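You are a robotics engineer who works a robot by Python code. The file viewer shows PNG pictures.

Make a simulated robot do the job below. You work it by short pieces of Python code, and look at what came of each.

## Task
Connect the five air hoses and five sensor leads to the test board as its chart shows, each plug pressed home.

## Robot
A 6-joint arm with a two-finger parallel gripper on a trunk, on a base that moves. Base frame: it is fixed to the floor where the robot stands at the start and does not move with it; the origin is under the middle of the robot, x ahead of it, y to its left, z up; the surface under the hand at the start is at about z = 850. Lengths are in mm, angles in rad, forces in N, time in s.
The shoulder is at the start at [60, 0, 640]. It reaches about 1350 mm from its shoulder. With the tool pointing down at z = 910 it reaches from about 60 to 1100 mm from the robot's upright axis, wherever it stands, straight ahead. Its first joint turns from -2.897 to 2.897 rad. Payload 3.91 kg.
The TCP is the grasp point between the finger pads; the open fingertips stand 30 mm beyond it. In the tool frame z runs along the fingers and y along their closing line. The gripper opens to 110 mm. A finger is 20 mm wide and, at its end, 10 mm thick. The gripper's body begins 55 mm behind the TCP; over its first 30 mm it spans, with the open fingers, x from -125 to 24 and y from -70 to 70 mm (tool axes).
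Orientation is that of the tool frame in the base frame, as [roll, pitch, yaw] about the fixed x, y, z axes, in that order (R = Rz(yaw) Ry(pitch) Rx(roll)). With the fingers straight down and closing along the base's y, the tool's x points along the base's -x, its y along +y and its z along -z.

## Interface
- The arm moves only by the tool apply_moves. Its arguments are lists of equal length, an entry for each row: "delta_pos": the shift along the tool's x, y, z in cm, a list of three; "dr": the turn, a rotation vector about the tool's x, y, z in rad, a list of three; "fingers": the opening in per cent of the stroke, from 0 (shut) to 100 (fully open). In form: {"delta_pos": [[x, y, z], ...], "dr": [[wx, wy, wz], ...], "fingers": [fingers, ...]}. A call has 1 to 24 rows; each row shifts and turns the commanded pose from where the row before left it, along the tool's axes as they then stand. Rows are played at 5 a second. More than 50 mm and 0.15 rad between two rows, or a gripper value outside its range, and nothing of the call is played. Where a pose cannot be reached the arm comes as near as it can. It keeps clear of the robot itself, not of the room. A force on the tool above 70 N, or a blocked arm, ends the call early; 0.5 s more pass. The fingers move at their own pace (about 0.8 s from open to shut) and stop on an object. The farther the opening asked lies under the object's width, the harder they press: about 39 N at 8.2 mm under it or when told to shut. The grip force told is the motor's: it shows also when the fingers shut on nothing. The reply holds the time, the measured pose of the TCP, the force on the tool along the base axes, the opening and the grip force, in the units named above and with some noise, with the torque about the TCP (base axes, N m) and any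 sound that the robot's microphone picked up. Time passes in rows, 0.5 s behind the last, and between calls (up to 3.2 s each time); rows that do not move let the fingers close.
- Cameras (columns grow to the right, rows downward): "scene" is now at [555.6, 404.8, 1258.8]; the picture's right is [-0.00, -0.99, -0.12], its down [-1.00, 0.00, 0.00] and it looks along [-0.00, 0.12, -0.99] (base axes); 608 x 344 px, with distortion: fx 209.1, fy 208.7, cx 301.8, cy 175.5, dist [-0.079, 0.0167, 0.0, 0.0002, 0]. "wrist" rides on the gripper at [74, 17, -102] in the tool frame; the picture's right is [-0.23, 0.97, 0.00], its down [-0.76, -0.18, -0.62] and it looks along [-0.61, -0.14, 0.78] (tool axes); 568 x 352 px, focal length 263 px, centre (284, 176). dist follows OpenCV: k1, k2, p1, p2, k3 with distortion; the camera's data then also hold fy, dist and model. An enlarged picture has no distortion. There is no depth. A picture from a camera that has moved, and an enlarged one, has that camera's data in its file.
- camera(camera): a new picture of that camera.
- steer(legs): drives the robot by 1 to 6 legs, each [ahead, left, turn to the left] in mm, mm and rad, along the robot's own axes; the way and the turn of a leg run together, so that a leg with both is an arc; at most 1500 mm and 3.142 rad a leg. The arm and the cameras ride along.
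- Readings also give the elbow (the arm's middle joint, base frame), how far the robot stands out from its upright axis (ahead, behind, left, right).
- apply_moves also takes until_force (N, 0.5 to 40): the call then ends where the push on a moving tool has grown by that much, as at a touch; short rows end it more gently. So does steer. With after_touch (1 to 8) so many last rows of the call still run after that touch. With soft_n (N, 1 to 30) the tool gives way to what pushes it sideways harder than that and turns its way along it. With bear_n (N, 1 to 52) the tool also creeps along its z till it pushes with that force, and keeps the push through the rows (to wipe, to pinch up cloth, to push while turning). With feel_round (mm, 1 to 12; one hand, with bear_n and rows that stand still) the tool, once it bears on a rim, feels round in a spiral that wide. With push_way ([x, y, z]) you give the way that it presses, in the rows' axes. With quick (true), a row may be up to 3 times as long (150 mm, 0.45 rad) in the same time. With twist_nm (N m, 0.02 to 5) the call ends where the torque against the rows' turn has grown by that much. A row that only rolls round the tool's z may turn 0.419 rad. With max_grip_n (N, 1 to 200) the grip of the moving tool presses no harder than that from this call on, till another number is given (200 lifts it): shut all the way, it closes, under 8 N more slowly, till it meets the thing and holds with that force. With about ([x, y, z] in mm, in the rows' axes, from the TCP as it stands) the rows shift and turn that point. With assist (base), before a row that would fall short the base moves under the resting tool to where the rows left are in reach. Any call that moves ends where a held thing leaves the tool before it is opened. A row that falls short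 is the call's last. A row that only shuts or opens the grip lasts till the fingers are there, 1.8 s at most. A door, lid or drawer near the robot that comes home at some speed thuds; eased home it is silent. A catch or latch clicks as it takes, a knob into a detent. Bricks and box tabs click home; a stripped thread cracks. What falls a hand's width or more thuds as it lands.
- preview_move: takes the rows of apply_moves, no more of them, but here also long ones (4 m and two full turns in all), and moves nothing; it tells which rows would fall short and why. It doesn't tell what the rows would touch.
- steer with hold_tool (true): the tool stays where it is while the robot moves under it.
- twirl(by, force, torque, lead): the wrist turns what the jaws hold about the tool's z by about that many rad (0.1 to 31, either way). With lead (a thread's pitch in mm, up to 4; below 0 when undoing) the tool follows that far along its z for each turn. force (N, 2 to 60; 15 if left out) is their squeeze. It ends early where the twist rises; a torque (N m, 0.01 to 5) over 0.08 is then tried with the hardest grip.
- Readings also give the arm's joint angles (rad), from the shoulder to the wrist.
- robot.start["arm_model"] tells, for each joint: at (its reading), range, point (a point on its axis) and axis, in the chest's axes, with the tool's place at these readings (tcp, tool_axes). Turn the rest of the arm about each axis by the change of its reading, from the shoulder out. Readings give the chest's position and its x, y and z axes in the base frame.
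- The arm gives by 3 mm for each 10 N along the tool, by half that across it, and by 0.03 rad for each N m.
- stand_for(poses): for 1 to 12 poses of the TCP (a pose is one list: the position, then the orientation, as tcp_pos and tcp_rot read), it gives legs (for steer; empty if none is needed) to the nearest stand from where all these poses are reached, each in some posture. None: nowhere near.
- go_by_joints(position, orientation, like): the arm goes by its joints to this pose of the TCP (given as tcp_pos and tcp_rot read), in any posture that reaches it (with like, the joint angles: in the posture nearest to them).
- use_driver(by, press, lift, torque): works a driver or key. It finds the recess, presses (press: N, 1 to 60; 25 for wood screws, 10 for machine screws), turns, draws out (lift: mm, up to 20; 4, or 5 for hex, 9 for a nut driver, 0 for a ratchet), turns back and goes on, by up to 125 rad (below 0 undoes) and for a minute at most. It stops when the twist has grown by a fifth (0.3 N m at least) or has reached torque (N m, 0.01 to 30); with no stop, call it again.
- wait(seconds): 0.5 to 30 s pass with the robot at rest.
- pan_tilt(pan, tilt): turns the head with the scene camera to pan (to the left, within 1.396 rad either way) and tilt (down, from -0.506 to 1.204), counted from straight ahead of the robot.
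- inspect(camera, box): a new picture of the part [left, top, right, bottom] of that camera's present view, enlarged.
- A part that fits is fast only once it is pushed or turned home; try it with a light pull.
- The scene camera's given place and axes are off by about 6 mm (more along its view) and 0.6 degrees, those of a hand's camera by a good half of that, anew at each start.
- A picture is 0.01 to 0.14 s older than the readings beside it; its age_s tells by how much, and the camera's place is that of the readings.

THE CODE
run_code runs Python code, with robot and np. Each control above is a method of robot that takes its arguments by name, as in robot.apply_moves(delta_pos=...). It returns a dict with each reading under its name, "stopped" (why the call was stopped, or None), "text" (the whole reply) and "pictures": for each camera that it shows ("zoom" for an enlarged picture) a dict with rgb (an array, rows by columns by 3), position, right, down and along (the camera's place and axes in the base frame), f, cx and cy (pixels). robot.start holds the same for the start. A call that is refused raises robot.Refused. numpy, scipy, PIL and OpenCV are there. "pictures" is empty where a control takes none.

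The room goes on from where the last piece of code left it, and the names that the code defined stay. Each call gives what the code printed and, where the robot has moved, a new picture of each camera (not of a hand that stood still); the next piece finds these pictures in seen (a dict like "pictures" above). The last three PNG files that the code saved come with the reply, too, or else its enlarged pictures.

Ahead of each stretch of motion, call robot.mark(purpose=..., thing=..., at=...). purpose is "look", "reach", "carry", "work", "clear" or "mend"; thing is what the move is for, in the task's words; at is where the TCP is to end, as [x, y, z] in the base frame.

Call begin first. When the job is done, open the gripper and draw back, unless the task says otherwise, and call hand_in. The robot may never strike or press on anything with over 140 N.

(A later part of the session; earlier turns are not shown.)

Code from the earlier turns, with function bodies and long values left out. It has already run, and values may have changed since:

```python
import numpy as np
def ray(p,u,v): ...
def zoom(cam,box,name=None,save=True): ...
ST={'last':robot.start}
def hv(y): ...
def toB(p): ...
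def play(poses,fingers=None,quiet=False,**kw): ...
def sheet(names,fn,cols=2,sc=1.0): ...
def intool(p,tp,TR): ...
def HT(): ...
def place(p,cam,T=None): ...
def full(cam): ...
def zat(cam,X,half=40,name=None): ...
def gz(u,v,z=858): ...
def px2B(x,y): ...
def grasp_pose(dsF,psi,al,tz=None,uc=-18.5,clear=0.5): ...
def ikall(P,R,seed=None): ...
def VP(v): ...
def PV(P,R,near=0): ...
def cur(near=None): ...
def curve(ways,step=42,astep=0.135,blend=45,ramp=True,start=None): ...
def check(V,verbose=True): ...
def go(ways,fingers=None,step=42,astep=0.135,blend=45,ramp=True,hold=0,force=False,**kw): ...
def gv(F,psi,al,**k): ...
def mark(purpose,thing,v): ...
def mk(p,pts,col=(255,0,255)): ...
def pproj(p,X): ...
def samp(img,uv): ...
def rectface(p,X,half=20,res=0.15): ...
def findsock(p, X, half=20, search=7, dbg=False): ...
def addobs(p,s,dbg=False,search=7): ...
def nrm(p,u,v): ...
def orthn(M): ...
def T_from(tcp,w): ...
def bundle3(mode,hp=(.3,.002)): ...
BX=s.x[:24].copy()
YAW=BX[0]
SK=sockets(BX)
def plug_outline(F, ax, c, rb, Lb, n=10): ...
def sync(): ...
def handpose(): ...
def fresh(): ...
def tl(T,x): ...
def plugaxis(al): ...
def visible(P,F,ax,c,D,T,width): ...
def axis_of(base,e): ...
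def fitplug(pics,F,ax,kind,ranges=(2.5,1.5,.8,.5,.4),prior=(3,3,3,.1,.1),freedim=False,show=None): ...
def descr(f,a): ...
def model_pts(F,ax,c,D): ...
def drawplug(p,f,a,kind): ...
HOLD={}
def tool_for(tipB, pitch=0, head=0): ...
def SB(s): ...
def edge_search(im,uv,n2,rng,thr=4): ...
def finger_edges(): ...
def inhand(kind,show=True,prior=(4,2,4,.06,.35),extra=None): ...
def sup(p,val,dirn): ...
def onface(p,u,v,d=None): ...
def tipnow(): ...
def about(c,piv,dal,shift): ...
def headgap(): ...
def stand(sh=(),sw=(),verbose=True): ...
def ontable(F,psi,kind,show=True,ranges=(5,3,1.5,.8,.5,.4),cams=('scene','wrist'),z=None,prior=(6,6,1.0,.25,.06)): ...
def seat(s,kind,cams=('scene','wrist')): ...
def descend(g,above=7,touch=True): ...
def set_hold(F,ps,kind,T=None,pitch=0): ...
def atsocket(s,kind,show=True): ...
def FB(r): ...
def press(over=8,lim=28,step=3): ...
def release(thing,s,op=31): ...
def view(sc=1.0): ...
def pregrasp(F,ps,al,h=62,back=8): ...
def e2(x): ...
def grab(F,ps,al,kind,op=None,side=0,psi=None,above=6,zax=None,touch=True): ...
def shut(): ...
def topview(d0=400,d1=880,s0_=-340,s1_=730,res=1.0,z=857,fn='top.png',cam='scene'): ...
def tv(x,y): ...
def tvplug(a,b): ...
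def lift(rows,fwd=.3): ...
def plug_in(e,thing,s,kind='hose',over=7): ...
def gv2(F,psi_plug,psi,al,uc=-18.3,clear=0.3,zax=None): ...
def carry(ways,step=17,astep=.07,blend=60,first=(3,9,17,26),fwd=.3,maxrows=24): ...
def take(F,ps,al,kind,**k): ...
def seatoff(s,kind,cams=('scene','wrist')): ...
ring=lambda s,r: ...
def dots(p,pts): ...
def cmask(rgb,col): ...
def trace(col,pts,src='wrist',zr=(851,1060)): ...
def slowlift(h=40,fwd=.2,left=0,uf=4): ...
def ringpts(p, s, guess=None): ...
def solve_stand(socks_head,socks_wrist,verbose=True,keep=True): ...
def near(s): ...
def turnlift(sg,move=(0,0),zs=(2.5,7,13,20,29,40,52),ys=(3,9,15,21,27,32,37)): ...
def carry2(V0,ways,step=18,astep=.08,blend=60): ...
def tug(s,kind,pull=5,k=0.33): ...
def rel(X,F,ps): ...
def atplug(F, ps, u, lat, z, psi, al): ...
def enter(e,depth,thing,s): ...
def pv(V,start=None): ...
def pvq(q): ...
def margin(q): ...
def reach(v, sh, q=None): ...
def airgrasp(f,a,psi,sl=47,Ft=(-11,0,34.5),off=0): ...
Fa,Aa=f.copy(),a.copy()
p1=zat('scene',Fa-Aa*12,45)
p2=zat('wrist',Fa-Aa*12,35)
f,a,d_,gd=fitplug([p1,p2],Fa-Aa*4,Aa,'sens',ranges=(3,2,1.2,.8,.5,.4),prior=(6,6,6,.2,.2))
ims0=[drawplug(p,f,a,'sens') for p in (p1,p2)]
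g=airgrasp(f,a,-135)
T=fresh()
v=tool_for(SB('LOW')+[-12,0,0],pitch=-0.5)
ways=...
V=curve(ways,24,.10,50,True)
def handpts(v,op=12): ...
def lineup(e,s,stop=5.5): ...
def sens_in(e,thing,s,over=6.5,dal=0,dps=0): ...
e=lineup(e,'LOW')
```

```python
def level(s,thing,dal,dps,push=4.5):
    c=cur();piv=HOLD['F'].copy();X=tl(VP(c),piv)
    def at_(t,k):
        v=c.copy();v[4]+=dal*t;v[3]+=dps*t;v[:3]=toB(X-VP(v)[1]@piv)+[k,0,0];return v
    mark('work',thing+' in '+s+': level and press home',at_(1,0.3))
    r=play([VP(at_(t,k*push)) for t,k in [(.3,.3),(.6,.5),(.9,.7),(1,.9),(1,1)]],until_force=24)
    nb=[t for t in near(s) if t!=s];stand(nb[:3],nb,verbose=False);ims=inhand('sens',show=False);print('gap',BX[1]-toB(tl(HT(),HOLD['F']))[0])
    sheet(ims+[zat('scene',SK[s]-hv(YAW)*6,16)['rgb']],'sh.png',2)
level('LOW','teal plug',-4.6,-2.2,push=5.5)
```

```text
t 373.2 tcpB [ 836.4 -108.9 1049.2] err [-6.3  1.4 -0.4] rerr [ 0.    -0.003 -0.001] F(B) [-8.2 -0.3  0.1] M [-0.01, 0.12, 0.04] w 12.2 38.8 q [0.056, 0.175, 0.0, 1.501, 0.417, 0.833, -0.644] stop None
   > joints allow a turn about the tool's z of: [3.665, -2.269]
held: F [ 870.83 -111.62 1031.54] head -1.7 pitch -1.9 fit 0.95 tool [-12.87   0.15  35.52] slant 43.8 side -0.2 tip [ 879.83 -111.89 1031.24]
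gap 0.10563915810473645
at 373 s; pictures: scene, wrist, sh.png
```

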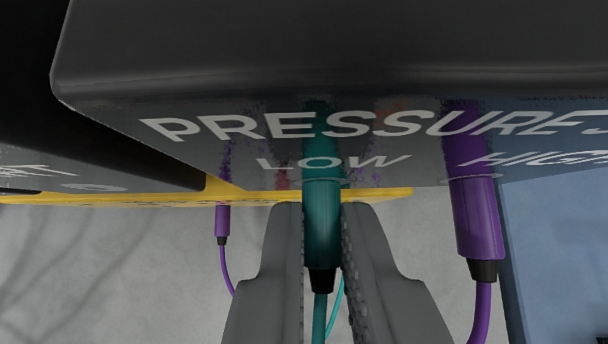

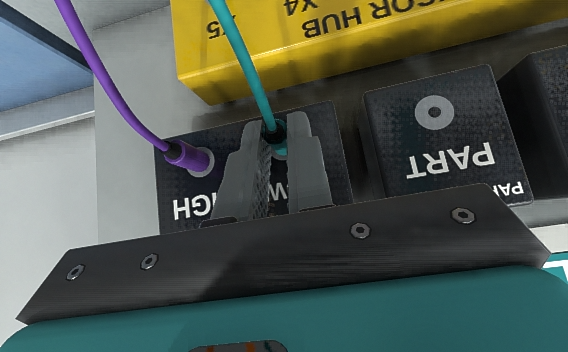

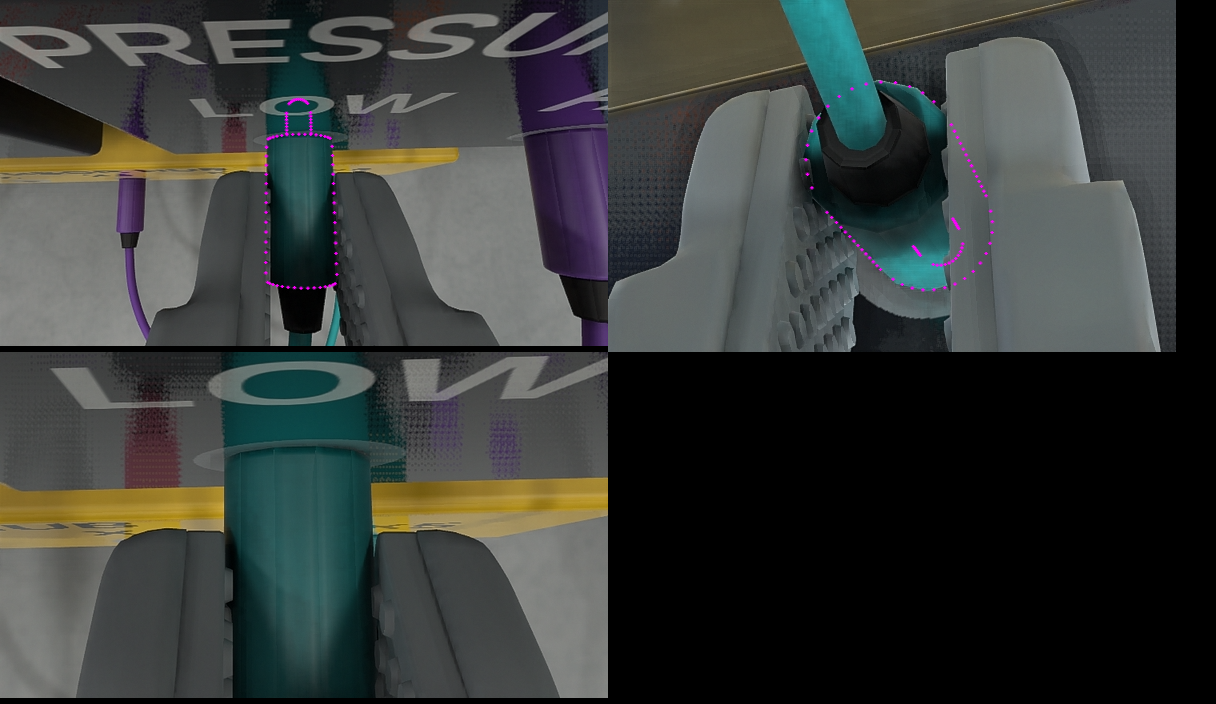

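```python
c=release('teal plug in LOW','LOW')
g,pre=pregrasp(np.array([470,-201]),-177,46,h=62)
ways=[c+[-36,0,40,0,0,0],[700,-130,1085,-45,38,0],[560,-185,1010,-135,36,0],pre]
V=curve(ways,42,.14,45,True);ok=check(V);t=pv(V[:24]);print(t[:300],len(V))
assert ok and 'every' in t
mark('reach','orange sensor lead, first plug',g)
r=go(ways,fingers=28,step=42,astep=.14)
stand(verbose=False);sync()
F,ps,gd=ontable(np.array([470,-201]),-177,'sens',show=False);i1=ST['ims']
F2,ps2,gd2=ontable(np.array([471,-244]),-175,'sens',show=False);i2=ST['ims']
sheet(i1+i2,'sh.png',2)
```

```text
rows 25 margin 0.08 jump 0.2 err 0.0001 q [ 0.19  0.22  1.67 -0.5   1.89  2.46]
every row is in reach 25
rows 25 margin 0.08 jump 0.2 err 0.0001 q [ 0.19  0.22  1.67 -0.5   1.89  2.46]
t 377.3 tcpB [ 625.1 -157.3 1044.8] err [-1.8  1.4 -1. ] rerr [ 0.    -0.001  0.003] F(B) [ 0.5  0.4 -0.8] M [0.0, 0.01, 0.02] w 31.0 0.2 q [0.007, 0.01, 0.0, 1.682, -0.627, 1.229, 1.318] stop None
   > joints allow a turn about the tool's z of: [1.571, -4.189]
t 380.3 tcpB [ 508.4 -196.6  938.3] err [-1.3  2.3 -1.3] rerr [-0.007  0.011 -0.003] F(B) [ 0.3 -0.5  0.6] M [0.0, -0.01, -0.03] w 31.0 0.1 q [0.19, 0.208, 0.0, 1.677, -0.492, 1.881, 2.464] stop None
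   > joints allow a turn about the tool's z of: [0.0, -5.061]
on table: F [ 470.   -203.11  858.47] head -177.0 pitch -0.3 fit 0.99 views 2
on table: F [ 471.98 -244.93  858.41] head -177.3 pitch 1.3 fit 0.87 views 2
at 380 s; pictures: scene, wrist, sh.png
```

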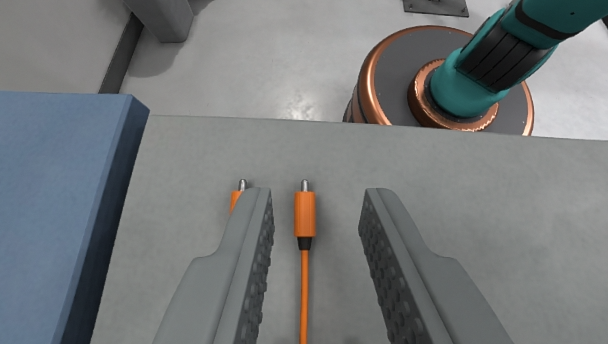

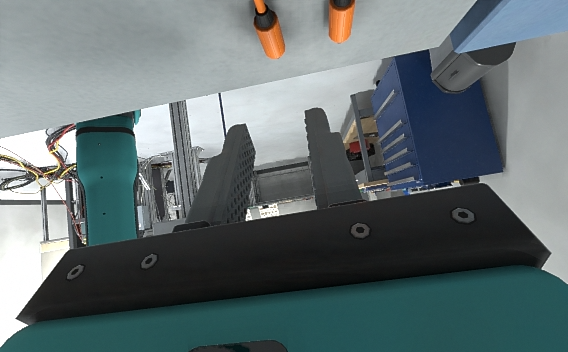

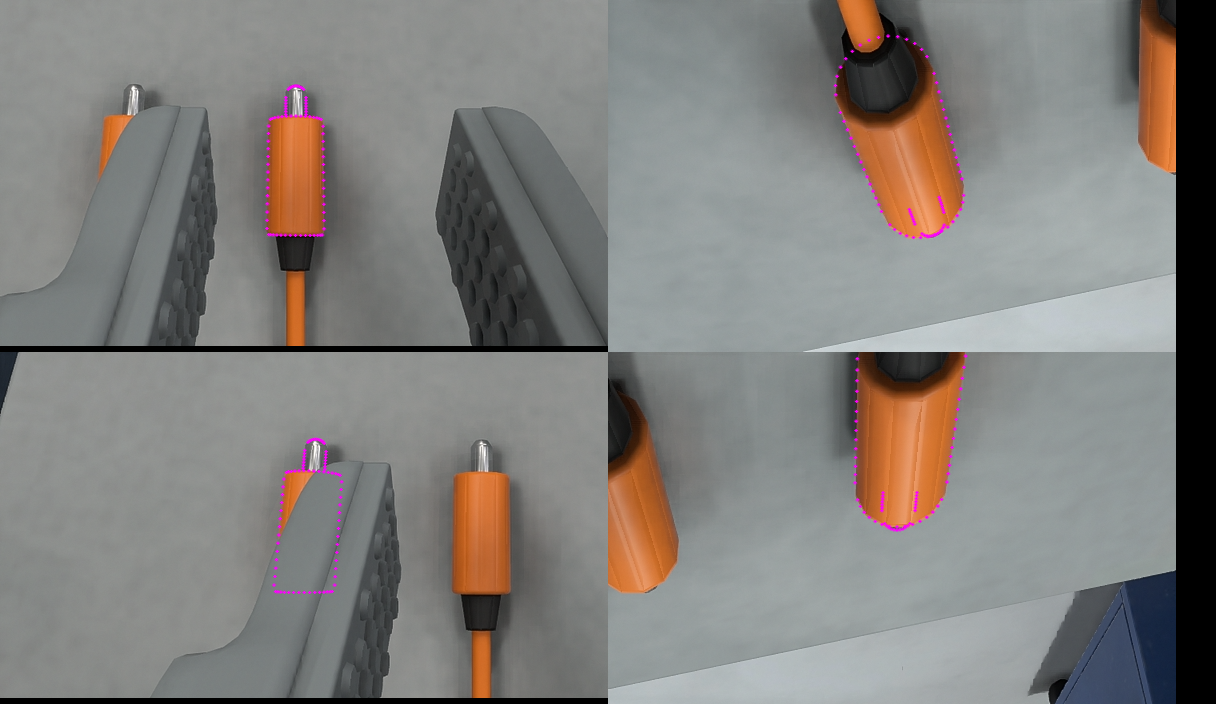

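```python
g=gv2(F,ps,ps,52);V=np.r_[curve([g+[0,0,6,0,0,0]],24,.135,45,True),[g+[0,0,-3,0,0,0]],[g+[0,0,k,y,0,0] for k,y in zip((2.5,7,13,20,29,40,52),(3,9,15,21,27,32,37))]]
t=pv(V);print(t);check(V)
assert 'every' in t
take(F,ps,52,'sens',op=27)
```

```text
every row is in reach
rows 12 margin 0.08 jump 0.07 err 0.0 q [ 0.1   0.11  1.86 -0.84  1.58  2.09]
rows 4 margin 0.08 jump 0.02 err 0.0 q [ 0.19  0.26  1.74 -0.54  1.87  2.51]
t 383.1 tcpB [ 504.7 -202.3  877.3] err [ 1.7 -0.9  4.8] rerr [ 0.006 -0.005 -0.002] F(B) [ 0.5 -0.3  1.2] M [0.0, -0.03, -0.01] w 29.5 0.1 q [0.187, 0.267, 0.0, 1.749, -0.536, 1.869, 2.513] stop stopped in row 5: the force on the tool changed by as much as was asked; the commanded pose now lies on the row's line, as far along as the tool got
   > joints allow a turn about the tool's z of: [0.0, -5.061]
   > stopped in row 5: the force on the tool changed by as much as was asked; the commanded pose now lies on the row's line, as far along as the tool got
down at [ 503.  -200.6  877.1 -177.2   52.2   -0.3] aim [ 503.  -201.4  876.  -177.    52.     0. ]
t 383.6 tcpB [ 504.1 -202.4  877.2] err [-0.6 -0.1 -0.1] rerr [ 0.001 -0.    -0.001] F(B) [0.4 0.1 0.9] M [-0.02, -0.01, -0.02] w 12.4 39.3 q [0.188, 0.267, 0.0, 1.749, -0.536, 1.871, 2.513] stop None
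   > mean force: [0.45, 0.38, 0.74]
   > joints allow a turn about the tool's z of: [0.0, -5.061]
held: F [ 470.21 -201.83  858.52] head -178.4 pitch -0.2 fit 0.92 tool [-5.05 -0.32 36.92] slant 52.5 side -1.2 tip [ 461.21 -202.07  858.48]
at 384 s; pictures: scene, wrist, sh.png
```

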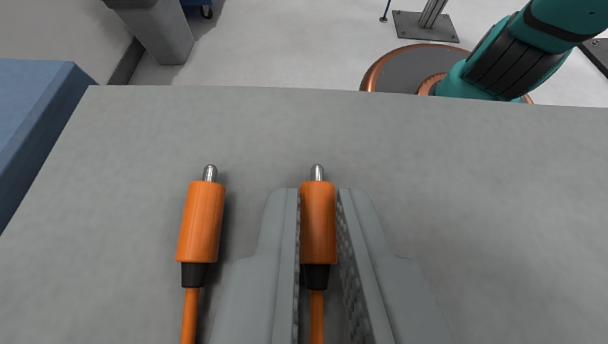

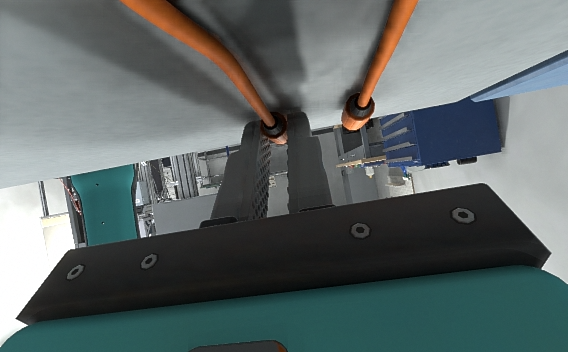

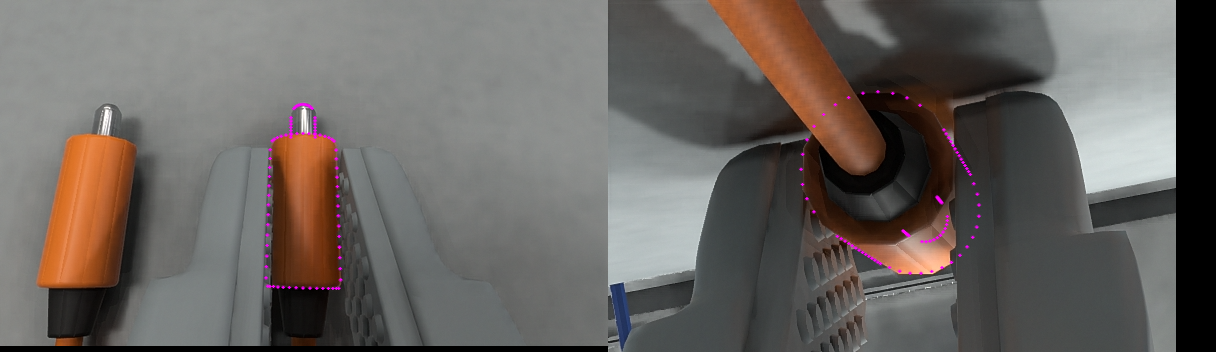

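```python
v=tool_for(SB('X2')+[-13,0,0],pitch=-1.5);print(v.round(1))
mark('carry','orange sensor lead, first plug, to X2',v)
V0=turnlift(+1,move=(0,8))
r=carry2(V0,[[520,-150,955,-108,50,0],[590,-45,965,-55,50,0],[725,20,948,-8,50,0],v],step=20,astep=.09)
e=atsocket('X2','sens')
```

```text
[817.1  26.1 930.6   1.2  51.    0. ]
rows 39 margin 0.11 jump 0.26 err 0.0001 q [-0.1   0.07  1.9   0.73  0.41 -0.92]
t 388.2 tcpB [563.6 -89.8 961.2] err [ 2.9 -0.7  0.4] rerr [-0.004 -0.006  0.001] F(B) [0.2 0.  0. ] M [0.0, 0.0, -0.03] w 12.4 39.3 q [-0.089, -0.18, 0.0, 2.087, -0.951, 0.92, 1.489] stop None
   > joints allow a turn about the tool's z of: [1.396, -4.363]
t 392.7 tcpB [819.9  27.  932. ] err [2.8 0.9 1.4] rerr [ 0.001 -0.005 -0.002] F(B) [-1.1 -0.6 -0.7] M [-0.01, -0.04, 0.04] w 12.4 38.9 q [-0.099, 0.066, 0.0, 1.894, 0.742, 0.415, -0.927] stop None
   > joints allow a turn about the tool's z of: [3.84, -2.094]
stand: dT [ 0.68 -1.63 -0.85] sd [0.07 0.09 0.1 ] head [-2.79 -1.21  0.56] edges 30 [('sX2', 72, 0.04), ('sX1', 72, 0.06), ('sX3', 54, 0.07), ('sX4', 54, 0.07), ('wX1', 72, 0.08), ('wX3', 54, 0.08), ('wX4', 53, 0.05), ('wX5', 55, 0.07)]
held: F [852.54  25.7  912.97] head 0.4 pitch -1.0 fit 0.92 tool [-4.85 -0.06 36.62] slant 52.2 side -0.9 tip [861.54  25.77 912.82]
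to go [ 9.4   0.75 -1.72] head gap [  27.9 1014. ]
at 393 s; pictures: scene, wrist, sh.png
```

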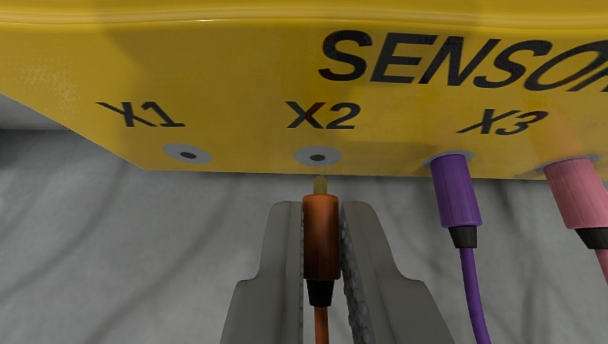

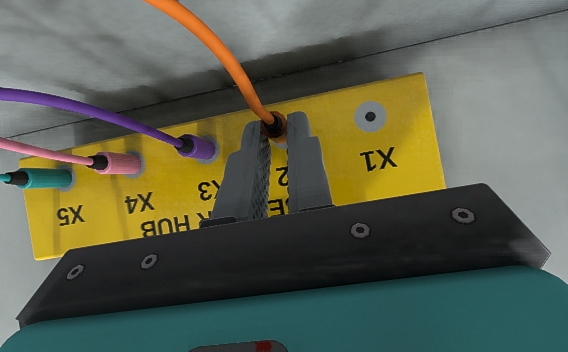

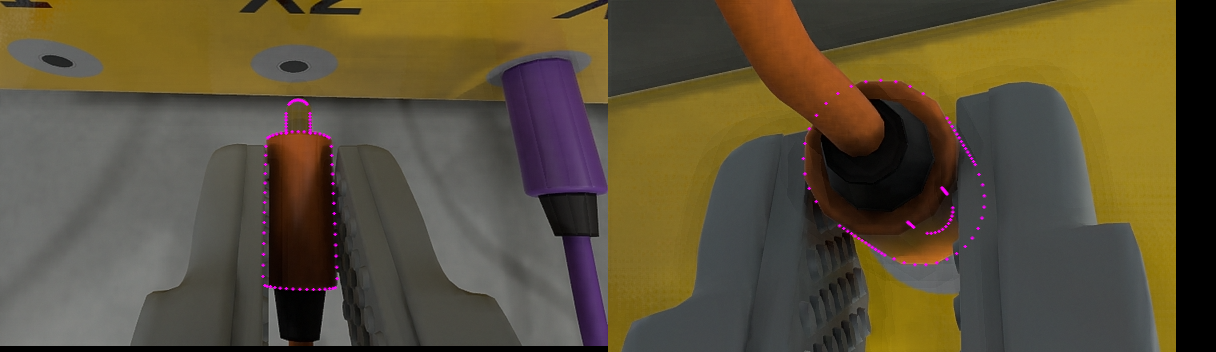

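```python
out=sens_in(e,'orange plug','X2',dal=0.7)
```

```text
t 395.4 tcpB [839.1  26.8 929.6] err [-6.5  1.  -0.3] rerr [-0.005  0.013  0.002] F(B) [-10.6   1.6   0.1] M [-0.03, 0.28, 0.09] w 12.3 39.0 q [-0.108, 0.098, 0.0, 1.862, 0.735, 0.415, -0.915] stop None
   > joints allow a turn about the tool's z of: [3.84, -2.094]
   > heard: snap
t 396.4 tcpB [839.   26.8 929.3] err [-1.3  0.8 -0.6] rerr [-0.     0.006  0.001] F(B) [-2.2  4.4  2. ] M [0.07, 0.01, 0.07] w 12.3 39.0 q [-0.106, 0.096, 0.0, 1.868, 0.756, 0.407, -0.935] stop None
   > mean force: [-3.21, 2.52, 2.14]
   > joints allow a turn about the tool's z of: [3.84, -2.094]
t 396.9 tcpB [838.9  26.9 929.3] err [-0.5  0.9 -0.6] rerr [-0.     0.003  0.001] F(B) [1.7 1.4 0.5] M [0.04, -0.06, 0.03] w 12.3 39.1 q [-0.108, 0.094, 0.0, 1.869, 0.757, 0.403, -0.935] stop None
   > joints allow a turn about the tool's z of: [3.84, -2.094]
held: F [870.84  26.57 911.19] head 1.3 pitch 1.4 fit 0.9 tool [-5.22  0.09 36.16] slant 50.4 side -0.1 tip [879.84  26.78 911.42]
pull [1.7 1.4 0.5] gap to face 0.1 refs 6
at 397 s; pictures: scene, wrist, sh.png
```

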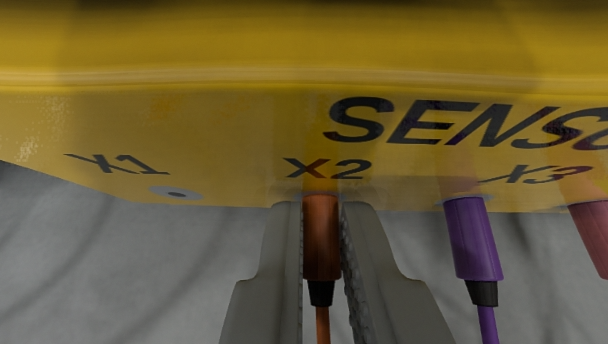

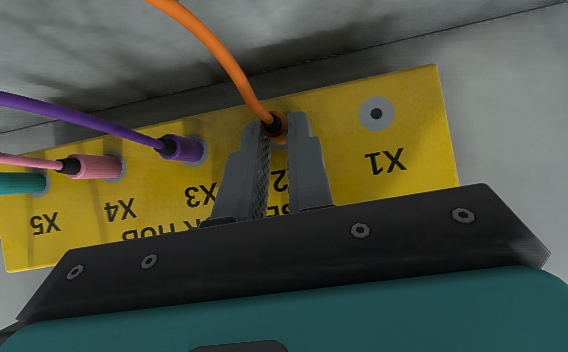

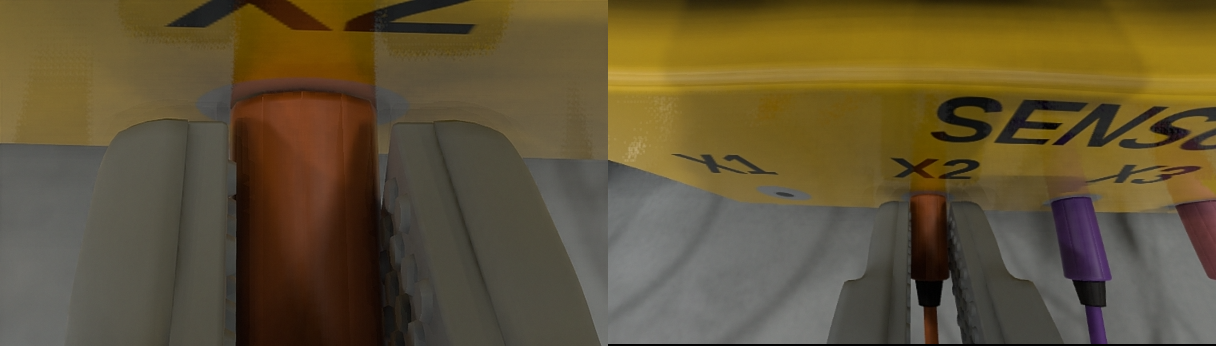

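```python
r=play([VP(cur()+[-0.5,0,0,0,0,0])]*2)
c=release('orange plug in X2','X2')
mark('reach','orange sensor lead, second plug',np.array([500,-240,880,-150,44,0.]))
r=go([c+[-34,0,38,0,0,0],[690,-20,1020,-25,44,0],[545,-140,1030,-85,40,0]],fingers=28,step=42)
stand(verbose=False)
im=topview(340,880,-400,300,res=0.8)
```

```text
t 397.4 tcpB [838.9  26.9 929.2] err [ 0.   0.9 -0.7] rerr [-0.001  0.002  0.001] F(B) [5.1 1.6 1. ] M [0.08, -0.09, 0.08] w 12.3 38.8 q [-0.108, 0.094, 0.0, 1.869, 0.761, 0.403, -0.941] stop None
   > joints allow a turn about the tool's z of: [3.84, -2.094]
rows 14 margin 0.64 jump 0.31 err 0.0001 q [ 0.04 -0.15  1.88 -0.66  1.09  1.23]
t 401.7 tcpB [ 542.1 -140.4 1030.3] err [-2.9 -0.4  0.3] rerr [ 0.003 -0.004 -0.004] F(B) [-0.2  0.8  0.3] M [0.02, 0.02, 0.01] w 30.3 0.0 q [0.042, -0.15, 0.0, 1.887, -0.665, 1.087, 1.23] stop None
   > joints allow a turn about the tool's z of: [1.745, -4.189]
at 402 s; pictures: scene, wrist, top.png
```

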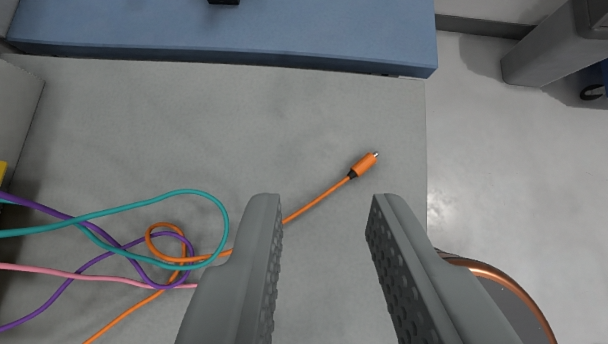

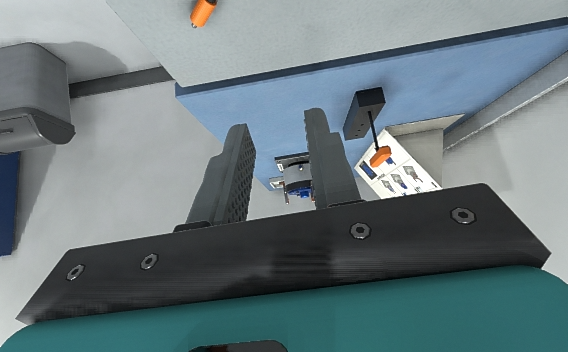

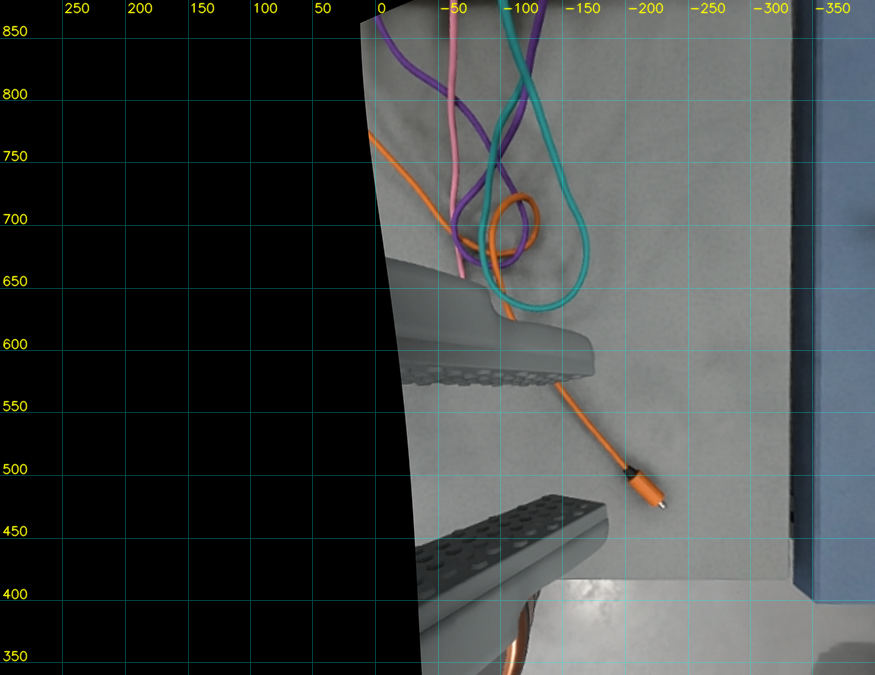

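```python
F,ps,gd=ontable(np.array([478,-226]),-137,'sens',show=False)
z=zoom('scene',[100,185,250,305])
sheet([z['rgb']],'sh.png',1,2)
```

```text
on table: F [ 480.17 -225.13  859.27] head -135.2 pitch 0.8 fit 0.81 views 2
at 402 s; pictures: sh.png
```

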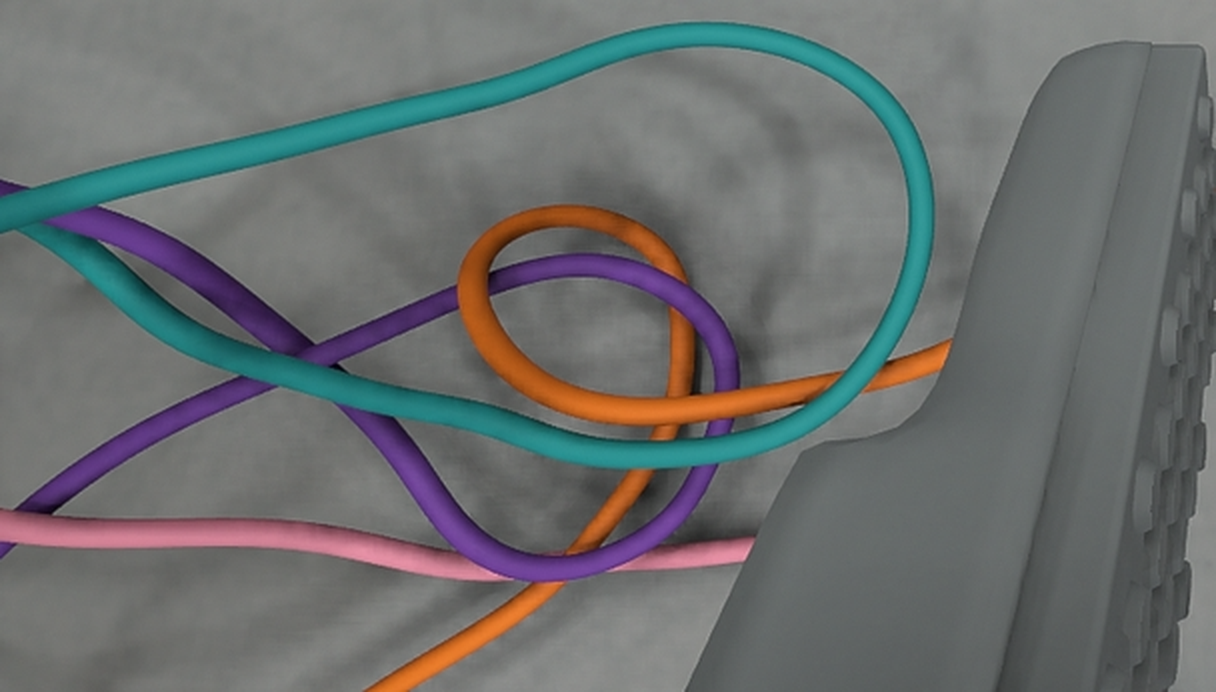

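```python
g,pre=pregrasp(F,ps,47,h=50)
V=curve([pre,g],36,.135,45,True);t=pv(V);print(t);assert 'every' in t
mark('reach','orange sensor lead, second plug',g)
r=go([pre],fingers=27,step=38)
stand(verbose=False)
F,ps,gd=ontable(F[:2],ps,'sens',show=False);assert gd>.75
take(F,ps,47,'sens',op=27)
```

```text
every row is in reach
rows 8 margin 0.52 jump 0.14 err 0.0 q [ 0.1   0.08  1.87 -0.79  1.49  2.02]
t 403.9 tcpB [ 504.5 -197.6  927.9] err [-4.  -0.6  0.5] rerr [-0.003 -0.002  0.002] F(B) [-0.8 -0.3 -0.1] M [-0.01, 0.02, 0.0] w 30.3 0.0 q [0.103, 0.068, 0.0, 1.88, -0.792, 1.484, 2.018] stop None
   > joints allow a turn about the tool's z of: [0.873, -4.887]
on table: F [ 480.07 -225.78  857.02] head -134.8 pitch 1.1 fit 0.94 views 2
rows 4 margin 0.54 jump 0.02 err 0.0001 q [ 0.11  0.1   1.93 -0.8   1.42  2.07]
t 406.8 tcpB [ 505.3 -202.2  878.8] err [2.7 0.9 4.9] rerr [ 0.008 -0.004 -0.001] F(B) [0.4 0.1 0.5] M [-0.05, 0.0, 0.0] w 30.3 0.1 q [0.108, 0.103, 0.0, 1.934, -0.801, 1.426, 2.072] stop stopped in row 6: the force on the tool changed by as much as was asked; the commanded pose now lies on the row's line, as far along as the tool got
   > joints allow a turn about the tool's z of: [0.873, -5.061]
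   > stopped in row 6: the force on the tool changed by as much as was asked; the commanded pose now lies on the row's line, as far along as the tool got
down at [ 503.9 -200.9  877.  -135.1   47.2   -0.3] aim [ 502.6 -203.1  877.4 -134.8   47.     0. ]
t 407.6 tcpB [ 505.4 -202.1  878.7] err [ 0.1  0.  -0.1] rerr [0. 0. 0.] F(B) [-0.  -0.8  1. ] M [-0.01, -0.04, 0.0] w 12.2 39.2 q [0.108, 0.103, 0.0, 1.934, -0.801, 1.426, 2.07] stop None
   > mean force: [0.58, -0.21, 1.03]
   > joints allow a turn about the tool's z of: [0.873, -5.061]
held: F [ 480.7  -224.37  857.44] head -134.1 pitch 1.1 fit 0.93 tool [-8.27  0.32 37.55] slant 46.1 side 0.9 tip [ 474.44 -230.84  857.61]
at 408 s; pictures: scene, wrist, sh.png
```

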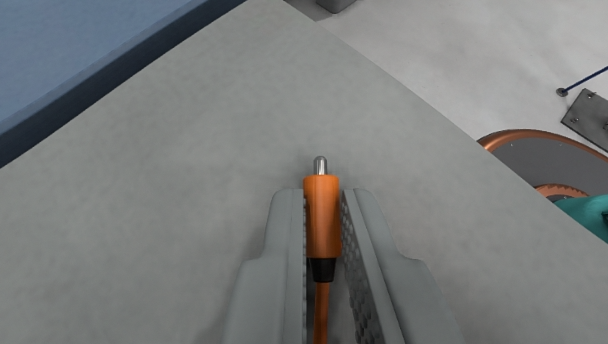

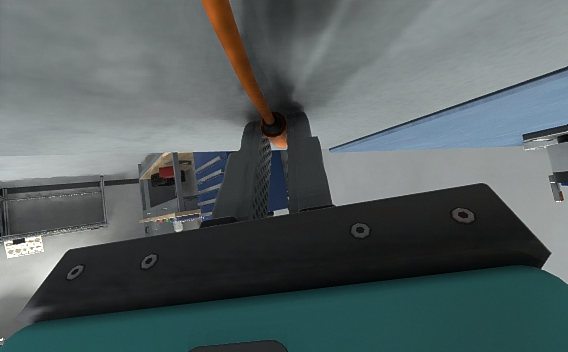

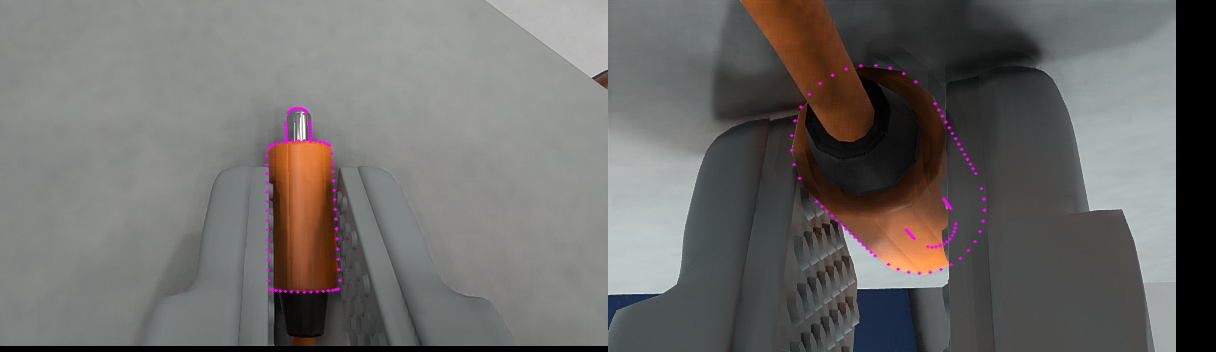

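```python
v=tool_for(SB('PART')+[-13,0,0],pitch=-0.8);print(v.round(1))
mark('carry','orange sensor lead, second plug, to PART',v)
V0=turnlift(+1,move=(6,14))
r=carry2(V0,[[550,-90,965,-62,46,0],[660,-20,1020,-18,45,0],[760,-22,1048,-2,45,0],v],step=20,astep=.09)
e=atsocket('PART','sens')
```

```text
[ 816.4  -24.5 1051.9   -0.9   45.3    0. ]
rows 32 margin 0.46 jump 0.16 err 0.0001 q [-0.04  0.07  1.64  0.41  0.72 -0.59]
t 411.3 tcpB [571.6 -79.  974.4] err [1.7 2.  0.3] rerr [ 0.004 -0.008 -0.003] F(B) [ 0.5 -0.3 -1. ] M [0.0, 0.01, -0.02] w 12.2 38.6 q [-0.01, -0.239, 0.0, 2.094, -0.651, 0.661, 0.93] stop None
   > joints allow a turn about the tool's z of: [2.094, -3.84]
t 414.9 tcpB [ 818.2  -23.2 1054.4] err [1.8 1.3 2.5] rerr [ 0.002  0.001 -0.003] F(B) [ 0.3 -0.3 -0.6] M [0.0, -0.03, -0.01] w 12.2 39.2 q [-0.038, 0.068, 0.0, 1.635, 0.407, 0.721, -0.588] stop None
   > joints allow a turn about the tool's z of: [3.491, -2.443]
stand: dT [ 0.36 -1.41  0.39] sd [0.07 0.11 0.1 ] head [-2.84 -1.21  0.24] edges 31 [('sPART', 72, 0.05), ('sEND', 72, 0.05), ('sLOW', 48, 0.04), ('wEND', 72, 0.03), ('wLOW', 54, 0.06), ('wHOME', 72, 0.04), ('wHIGH', 54, 0.04)]
held: F [ 850.32  -26.78 1033.89] head -0.4 pitch -0.8 fit 0.95 tool [-8.16  0.28 37.36] slant 46.1 side 0.5 tip [ 859.32  -26.84 1033.77]
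to go [11.62  2.1  -2.55] head gap [  22.5 1133.5]
at 415 s; pictures: scene, wrist, sh.png
```

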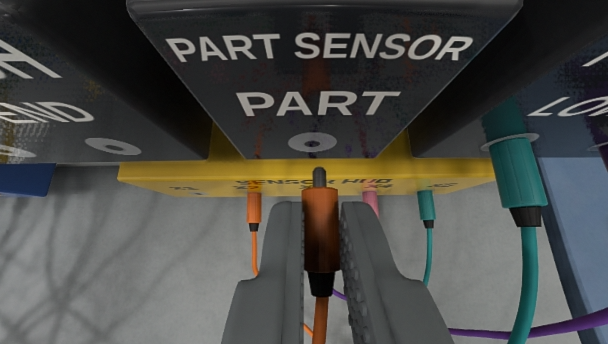

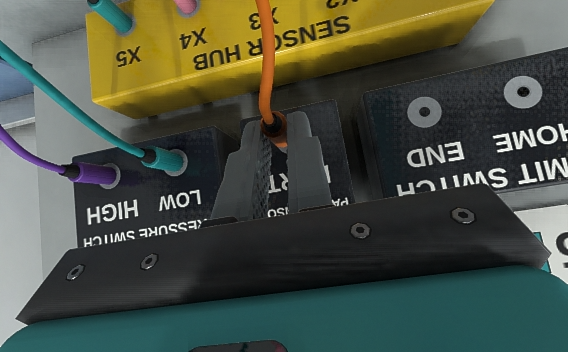

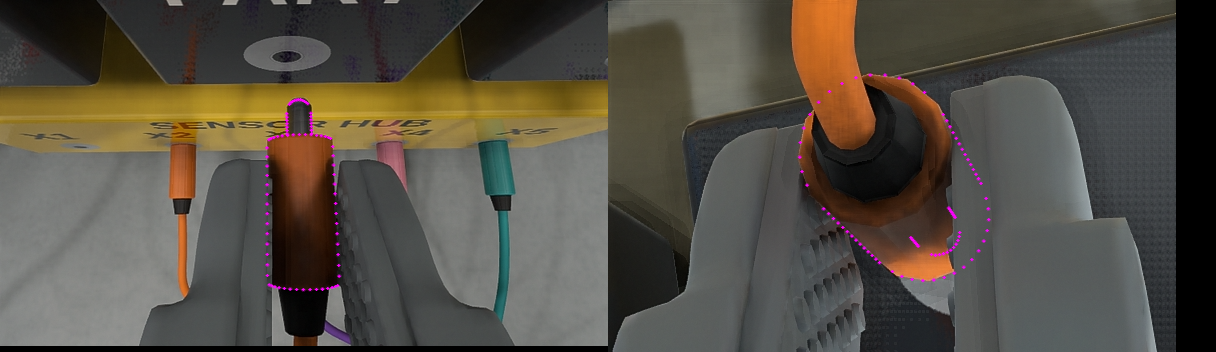

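```python
e=lineup(e,'PART')
if np.hypot(e[1],e[2])<2.2: out=sens_in(e,'orange plug','PART',dal=0.6,dps=0.3)
```

```text
stand: dT [ 0.11 -1.84  0.25] sd [0.06 0.1  0.09] head [-2.84 -1.23  0.28] edges 31 [('sPART', 72, 0.04), ('sEND', 72, 0.05), ('sLOW', 47, 0.05), ('wEND', 72, 0.04), ('wLOW', 54, 0.05), ('wHOME', 72, 0.04), ('wHIGH', 54, 0.03)]
held: F [ 856.25  -22.95 1031.94] head -0.3 pitch -0.7 fit 0.95 tool [-8.17  0.35 37.36] slant 46.1 side 0.5 tip [ 865.25  -22.99 1031.83]
to go [ 5.69 -1.74 -0.61] head gap [  16.7 1131.5]
t 418.2 tcpB [ 838.8  -22.6 1051.1] err [-6.1  2.1 -0.2] rerr [-0.006  0.018  0.003] F(B) [-18.4   5.7  -3.3] M [-0.11, 0.62, 0.2] w 12.2 39.2 q [-0.051, 0.106, 0.0, 1.597, 0.405, 0.73, -0.579] stop None
   > joints allow a turn about the tool's z of: [3.491, -2.443]
   > heard: snap
t 419.1 tcpB [ 836.9  -23.6 1050.6] err [-0.1  0.2 -0.2] rerr [-0.003 -0.004  0.003] F(B) [3.8 0.8 3.7] M [0.05, -0.09, 0.09] w 12.2 38.8 q [-0.049, 0.096, 0.0, 1.614, 0.422, 0.7, -0.595] stop None
   > mean force: [0.67, 2.02, 2.43]
   > joints allow a turn about the tool's z of: [3.491, -2.443]
held: F [ 871.1   -24.77 1031.14] head -0.5 pitch 1.8 fit 0.86 tool [-8.57 -0.02 37.31] slant 44.5 side 0.0 tip [ 880.09  -24.85 1031.42]
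pull [3.8 0.8 3.7] gap to face -0.16 refs 4
at 419 s; pictures: scene, wrist, sh.png
```

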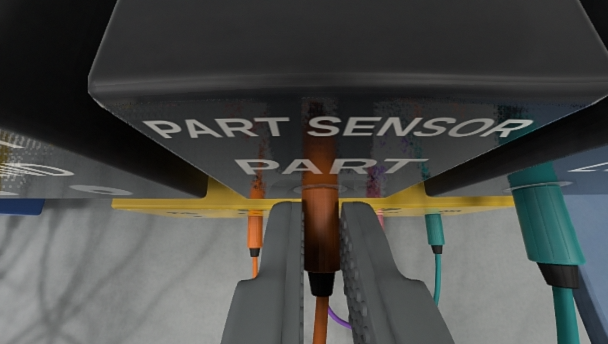

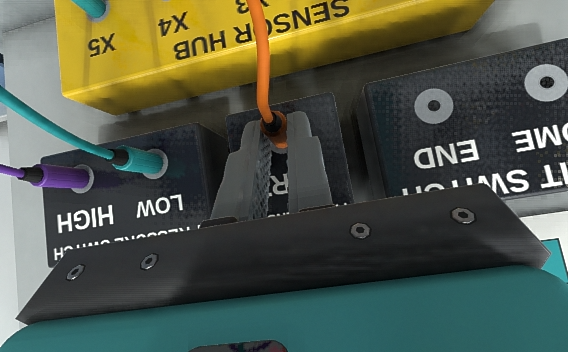

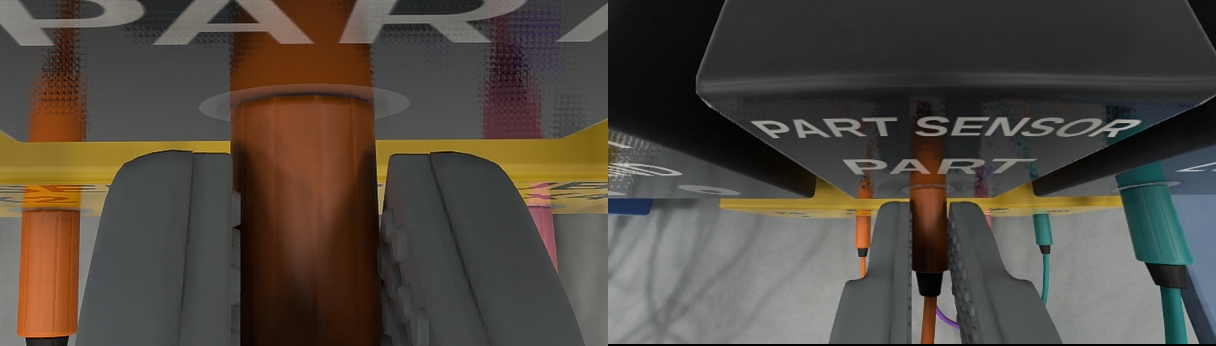

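```python
c=release('orange plug in PART','PART')
g,pre=pregrasp(np.array([629,688]),62,50,h=62)
mark('reach','black sensor lead, first plug',g)
r=go([c+[-36,0,40,0,0,0],[660,130,1100,15,44,0],[530,420,1085,45,44,0],[570,600,1030,60,46,0]],fingers=28,step=44,blend=70)
stand(verbose=False)
im=topview(380,900,300,800,res=0.6)
```

```text
rows 19 margin 0.57 jump 0.09 err 0.0 q [-0.98 -0.18  1.95  0.55  0.72 -0.8 ]
t 424.3 tcpB [ 572.5  603.6 1029.1] err [ 2.5  3.6 -0.9] rerr [-0.001  0.005  0.003] F(B) [-0.   0.7  0.6] M [0.0, 0.0, 0.04] w 30.9 0.2 q [-0.979, -0.18, 0.0, 1.939, 0.55, 0.726, -0.792] stop None
   > joints allow a turn about the tool's z of: [3.665, -2.094]
at 424 s; pictures: scene, wrist, top.png
```

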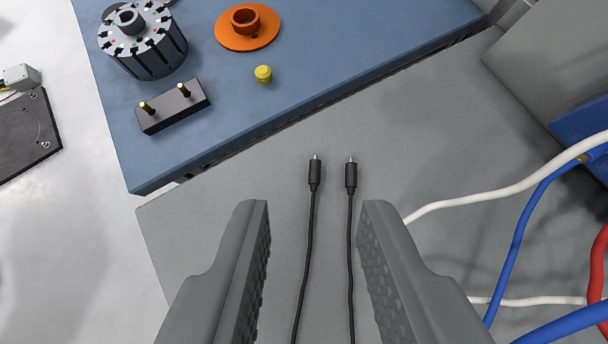

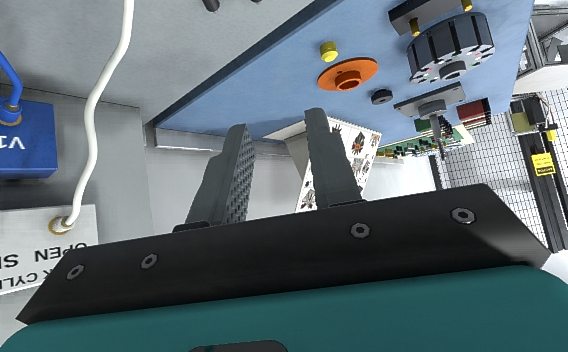

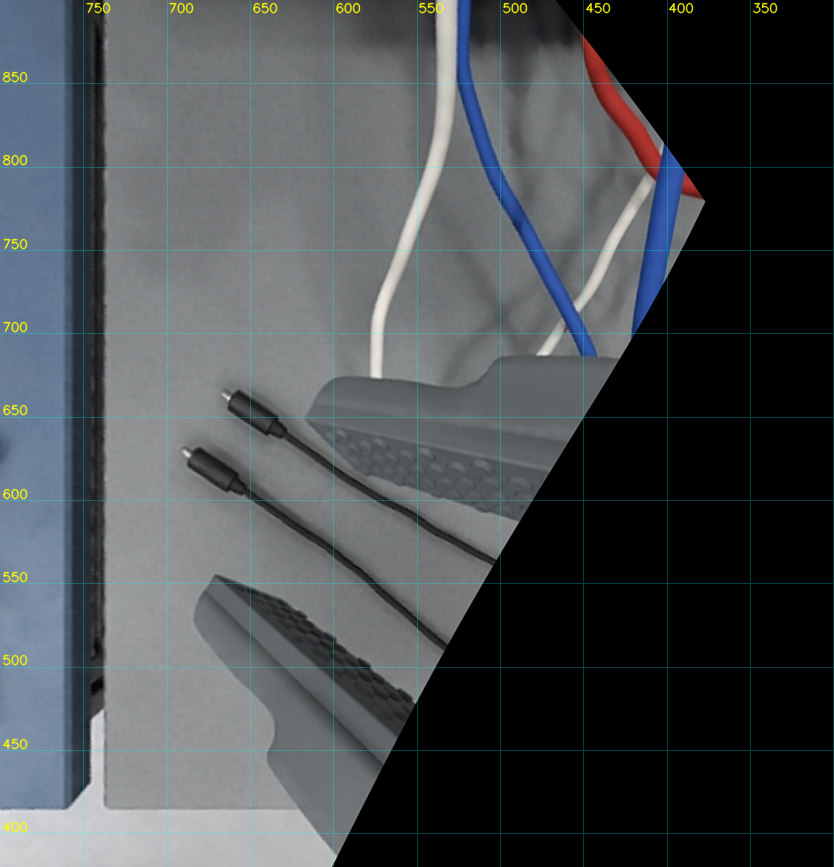

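```python
F,ps,gd=ontable(np.array([662,661]),57,'sens',show=False,cams=('scene',));i1=ST['ims']
F2,ps2,gd2=ontable(np.array([628,686]),57,'sens',show=False,cams=('scene',));i2=ST['ims']
s_=full('scene');w_=full('wrist')
ws=np.array([(70,220),(78,200),(88,175),(93,150),(90,125),(92,100),(105,72),(122,48),(127,25),(130,2)],float)
ss=np.array([(607,136),(585,146),(560,160),(540,173),(520,186),(495,195),(465,199),(440,204),(420,212),(405,222)],float)
ssd=np.array([np.interp(np.linspace(0,9,200),range(10),ss[:,k]) for k in (0,1)]).T
for u in ws:
    o1,d1=ray(w_,*u);d1=d1/np.linalg.norm(d1);b=None
    for j,x in enumerate(ssd):
        o2,d2=ray(s_,*x);d2=d2/np.linalg.norm(d2);t=np.linalg.lstsq(np.c_[d1,-d2],o2-o1,rcond=None)[0];er=np.linalg.norm(o1+d1*t[0]-o2-d2*t[1])
        if b is None or er<b[0]: b=(er,j,o1+d1*t[0])
    print(u,round(b[0],1),ssd[b[1]].round(),toB(b[2]).round())
sheet(i1+i2+[zoom('scene',[370,170,608,344])['rgb']],'sh.png',2)
```

```text
on table: F [660.98 659.65 855.04] head 55.8 pitch -0.1 fit 0.96 views 1
on table: F [626.33 683.53 856.29] head 56.0 pitch -0.0 fit 1.0 views 1
[ 70. 220.] 42.9 [607. 136.] [ 721.  556. 1036.]
[ 78. 200.] 29.8 [607. 136.] [ 733.  564. 1021.]
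[ 88. 175.] 10.8 [607. 136.] [ 743.  575. 1000.]
[ 93. 150.] 0.2 [578. 150.] [739. 578. 980.]
[ 90. 125.] 0.1 [538. 174.] [725. 574. 964.]
[ 92. 100.] 0.2 [505. 192.] [710. 572. 950.]
[105.  72.] 0.4 [467. 199.] [696. 578. 933.]
[122.  48.] 0.3 [436. 206.] [678. 584. 921.]
[127.  25.] 0.0 [419. 213.] [668. 584. 909.]
[130.   2.] 0.7 [405. 222.] [656. 583. 899.]
at 424 s; pictures: sh.png
```

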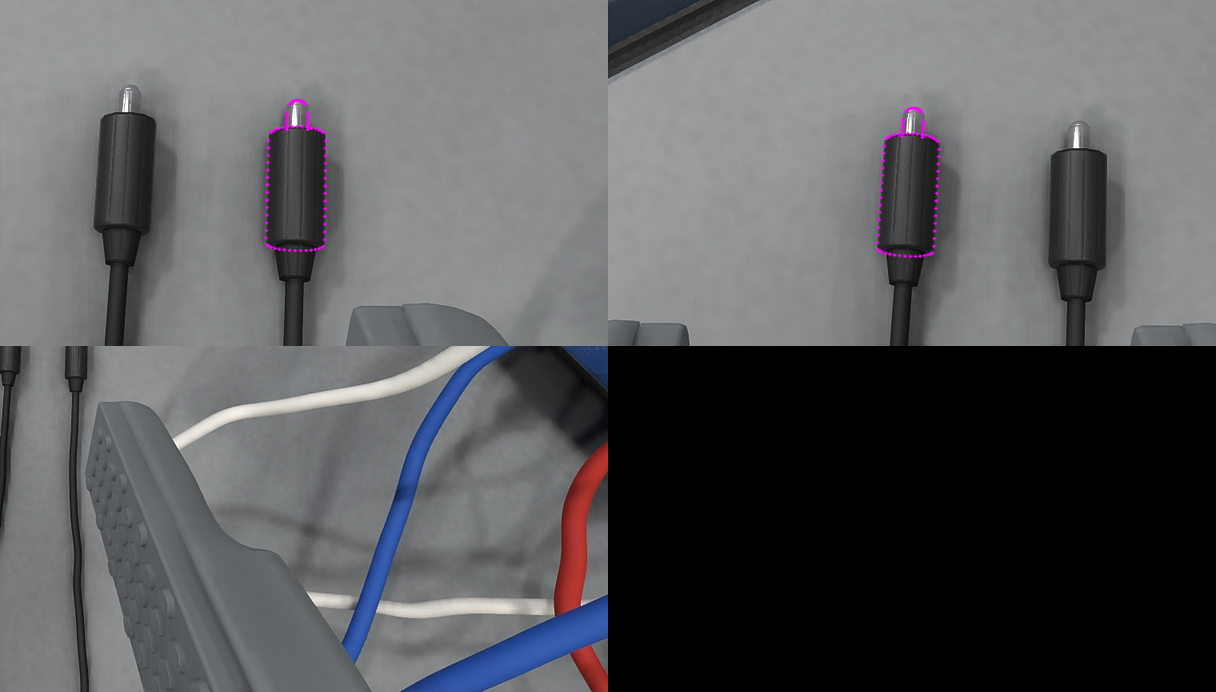

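```python
F,ps=F2,ps2
g,pre=pregrasp(F,ps,52,h=50)
V=curve([pre,g],36,.135,45,True);t=pv(V);print(t);assert 'every' in t
mark('reach','black sensor lead, first plug',g)
r=go([pre],fingers=27,step=38)
stand(verbose=False)
F,ps,gd=ontable(F[:2],ps,'sens',show=False);assert gd>.75
take(F,ps,52,'sens',op=27)
```

```text
every row is in reach
rows 5 margin 0.5 jump 0.09 err 0.0 q [-1.02 -0.07  2.07  0.85  0.41 -1.05]
t 425.8 tcpB [603.1 650.9 926.7] err [-0.3  1.4  0.7] rerr [0.001 0.002 0.005] F(B) [-0.5 -0.8  0. ] M [0.04, -0.03, -0.01] w 29.9 0.2 q [-1.031, -0.077, 0.0, 2.065, 0.829, 0.405, -1.025] stop None
   > joints allow a turn about the tool's z of: [4.014, -1.92]
on table: F [626.14 682.48 857.42] head 55.7 pitch -0.6 fit 0.83 views 2
rows 4 margin 0.45 jump 0.07 err 0.0 q [-1.03 -0.03  2.11  1.01  0.35 -1.22]
t 428.8 tcpB [609.3 655.2 875.7] err [1.8 0.  3.2] rerr [-0.001 -0.008 -0.004] F(B) [0.6 0.3 2.6] M [0.03, 0.02, 0.02] w 29.8 0.1 q [-1.031, -0.031, 0.0, 2.121, 1.058, 0.339, -1.272] stop stopped in row 6: the force on the tool changed by as much as was asked; the commanded pose now lies on the row's line, as far along as the tool got
   > joints allow a turn about the tool's z of: [4.189, -1.745]
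   > stopped in row 6: the force on the tool changed by as much as was asked; the commanded pose now lies on the row's line, as far along as the tool got
down at [610.  655.2 876.2  55.9  52.3  -0.1] aim [607.5 655.2 876.   55.7  52.    0. ]
t 429.4 tcpB [609.4 655.8 875.3] err [ 0.1  0.6 -0.4] rerr [0.001 0.002 0.002] F(B) [-0.8 -0.6  2.1] M [0.0, 0.04, 0.02] w 12.3 39.3 q [-1.031, -0.03, 0.0, 2.119, 1.056, 0.34, -1.271] stop None
   > mean force: [-0.24, -0.47, 2.14]
   > joints allow a turn about the tool's z of: [4.189, -1.745]
held: F [627.55 683.95 857.88] head 56.0 pitch 0.4 fit 0.87 tool [-5.49  0.27 36.95] slant 52.0 side 0.2 tip [632.58 691.42 857.94]
at 429 s; pictures: scene, wrist, sh.png
```

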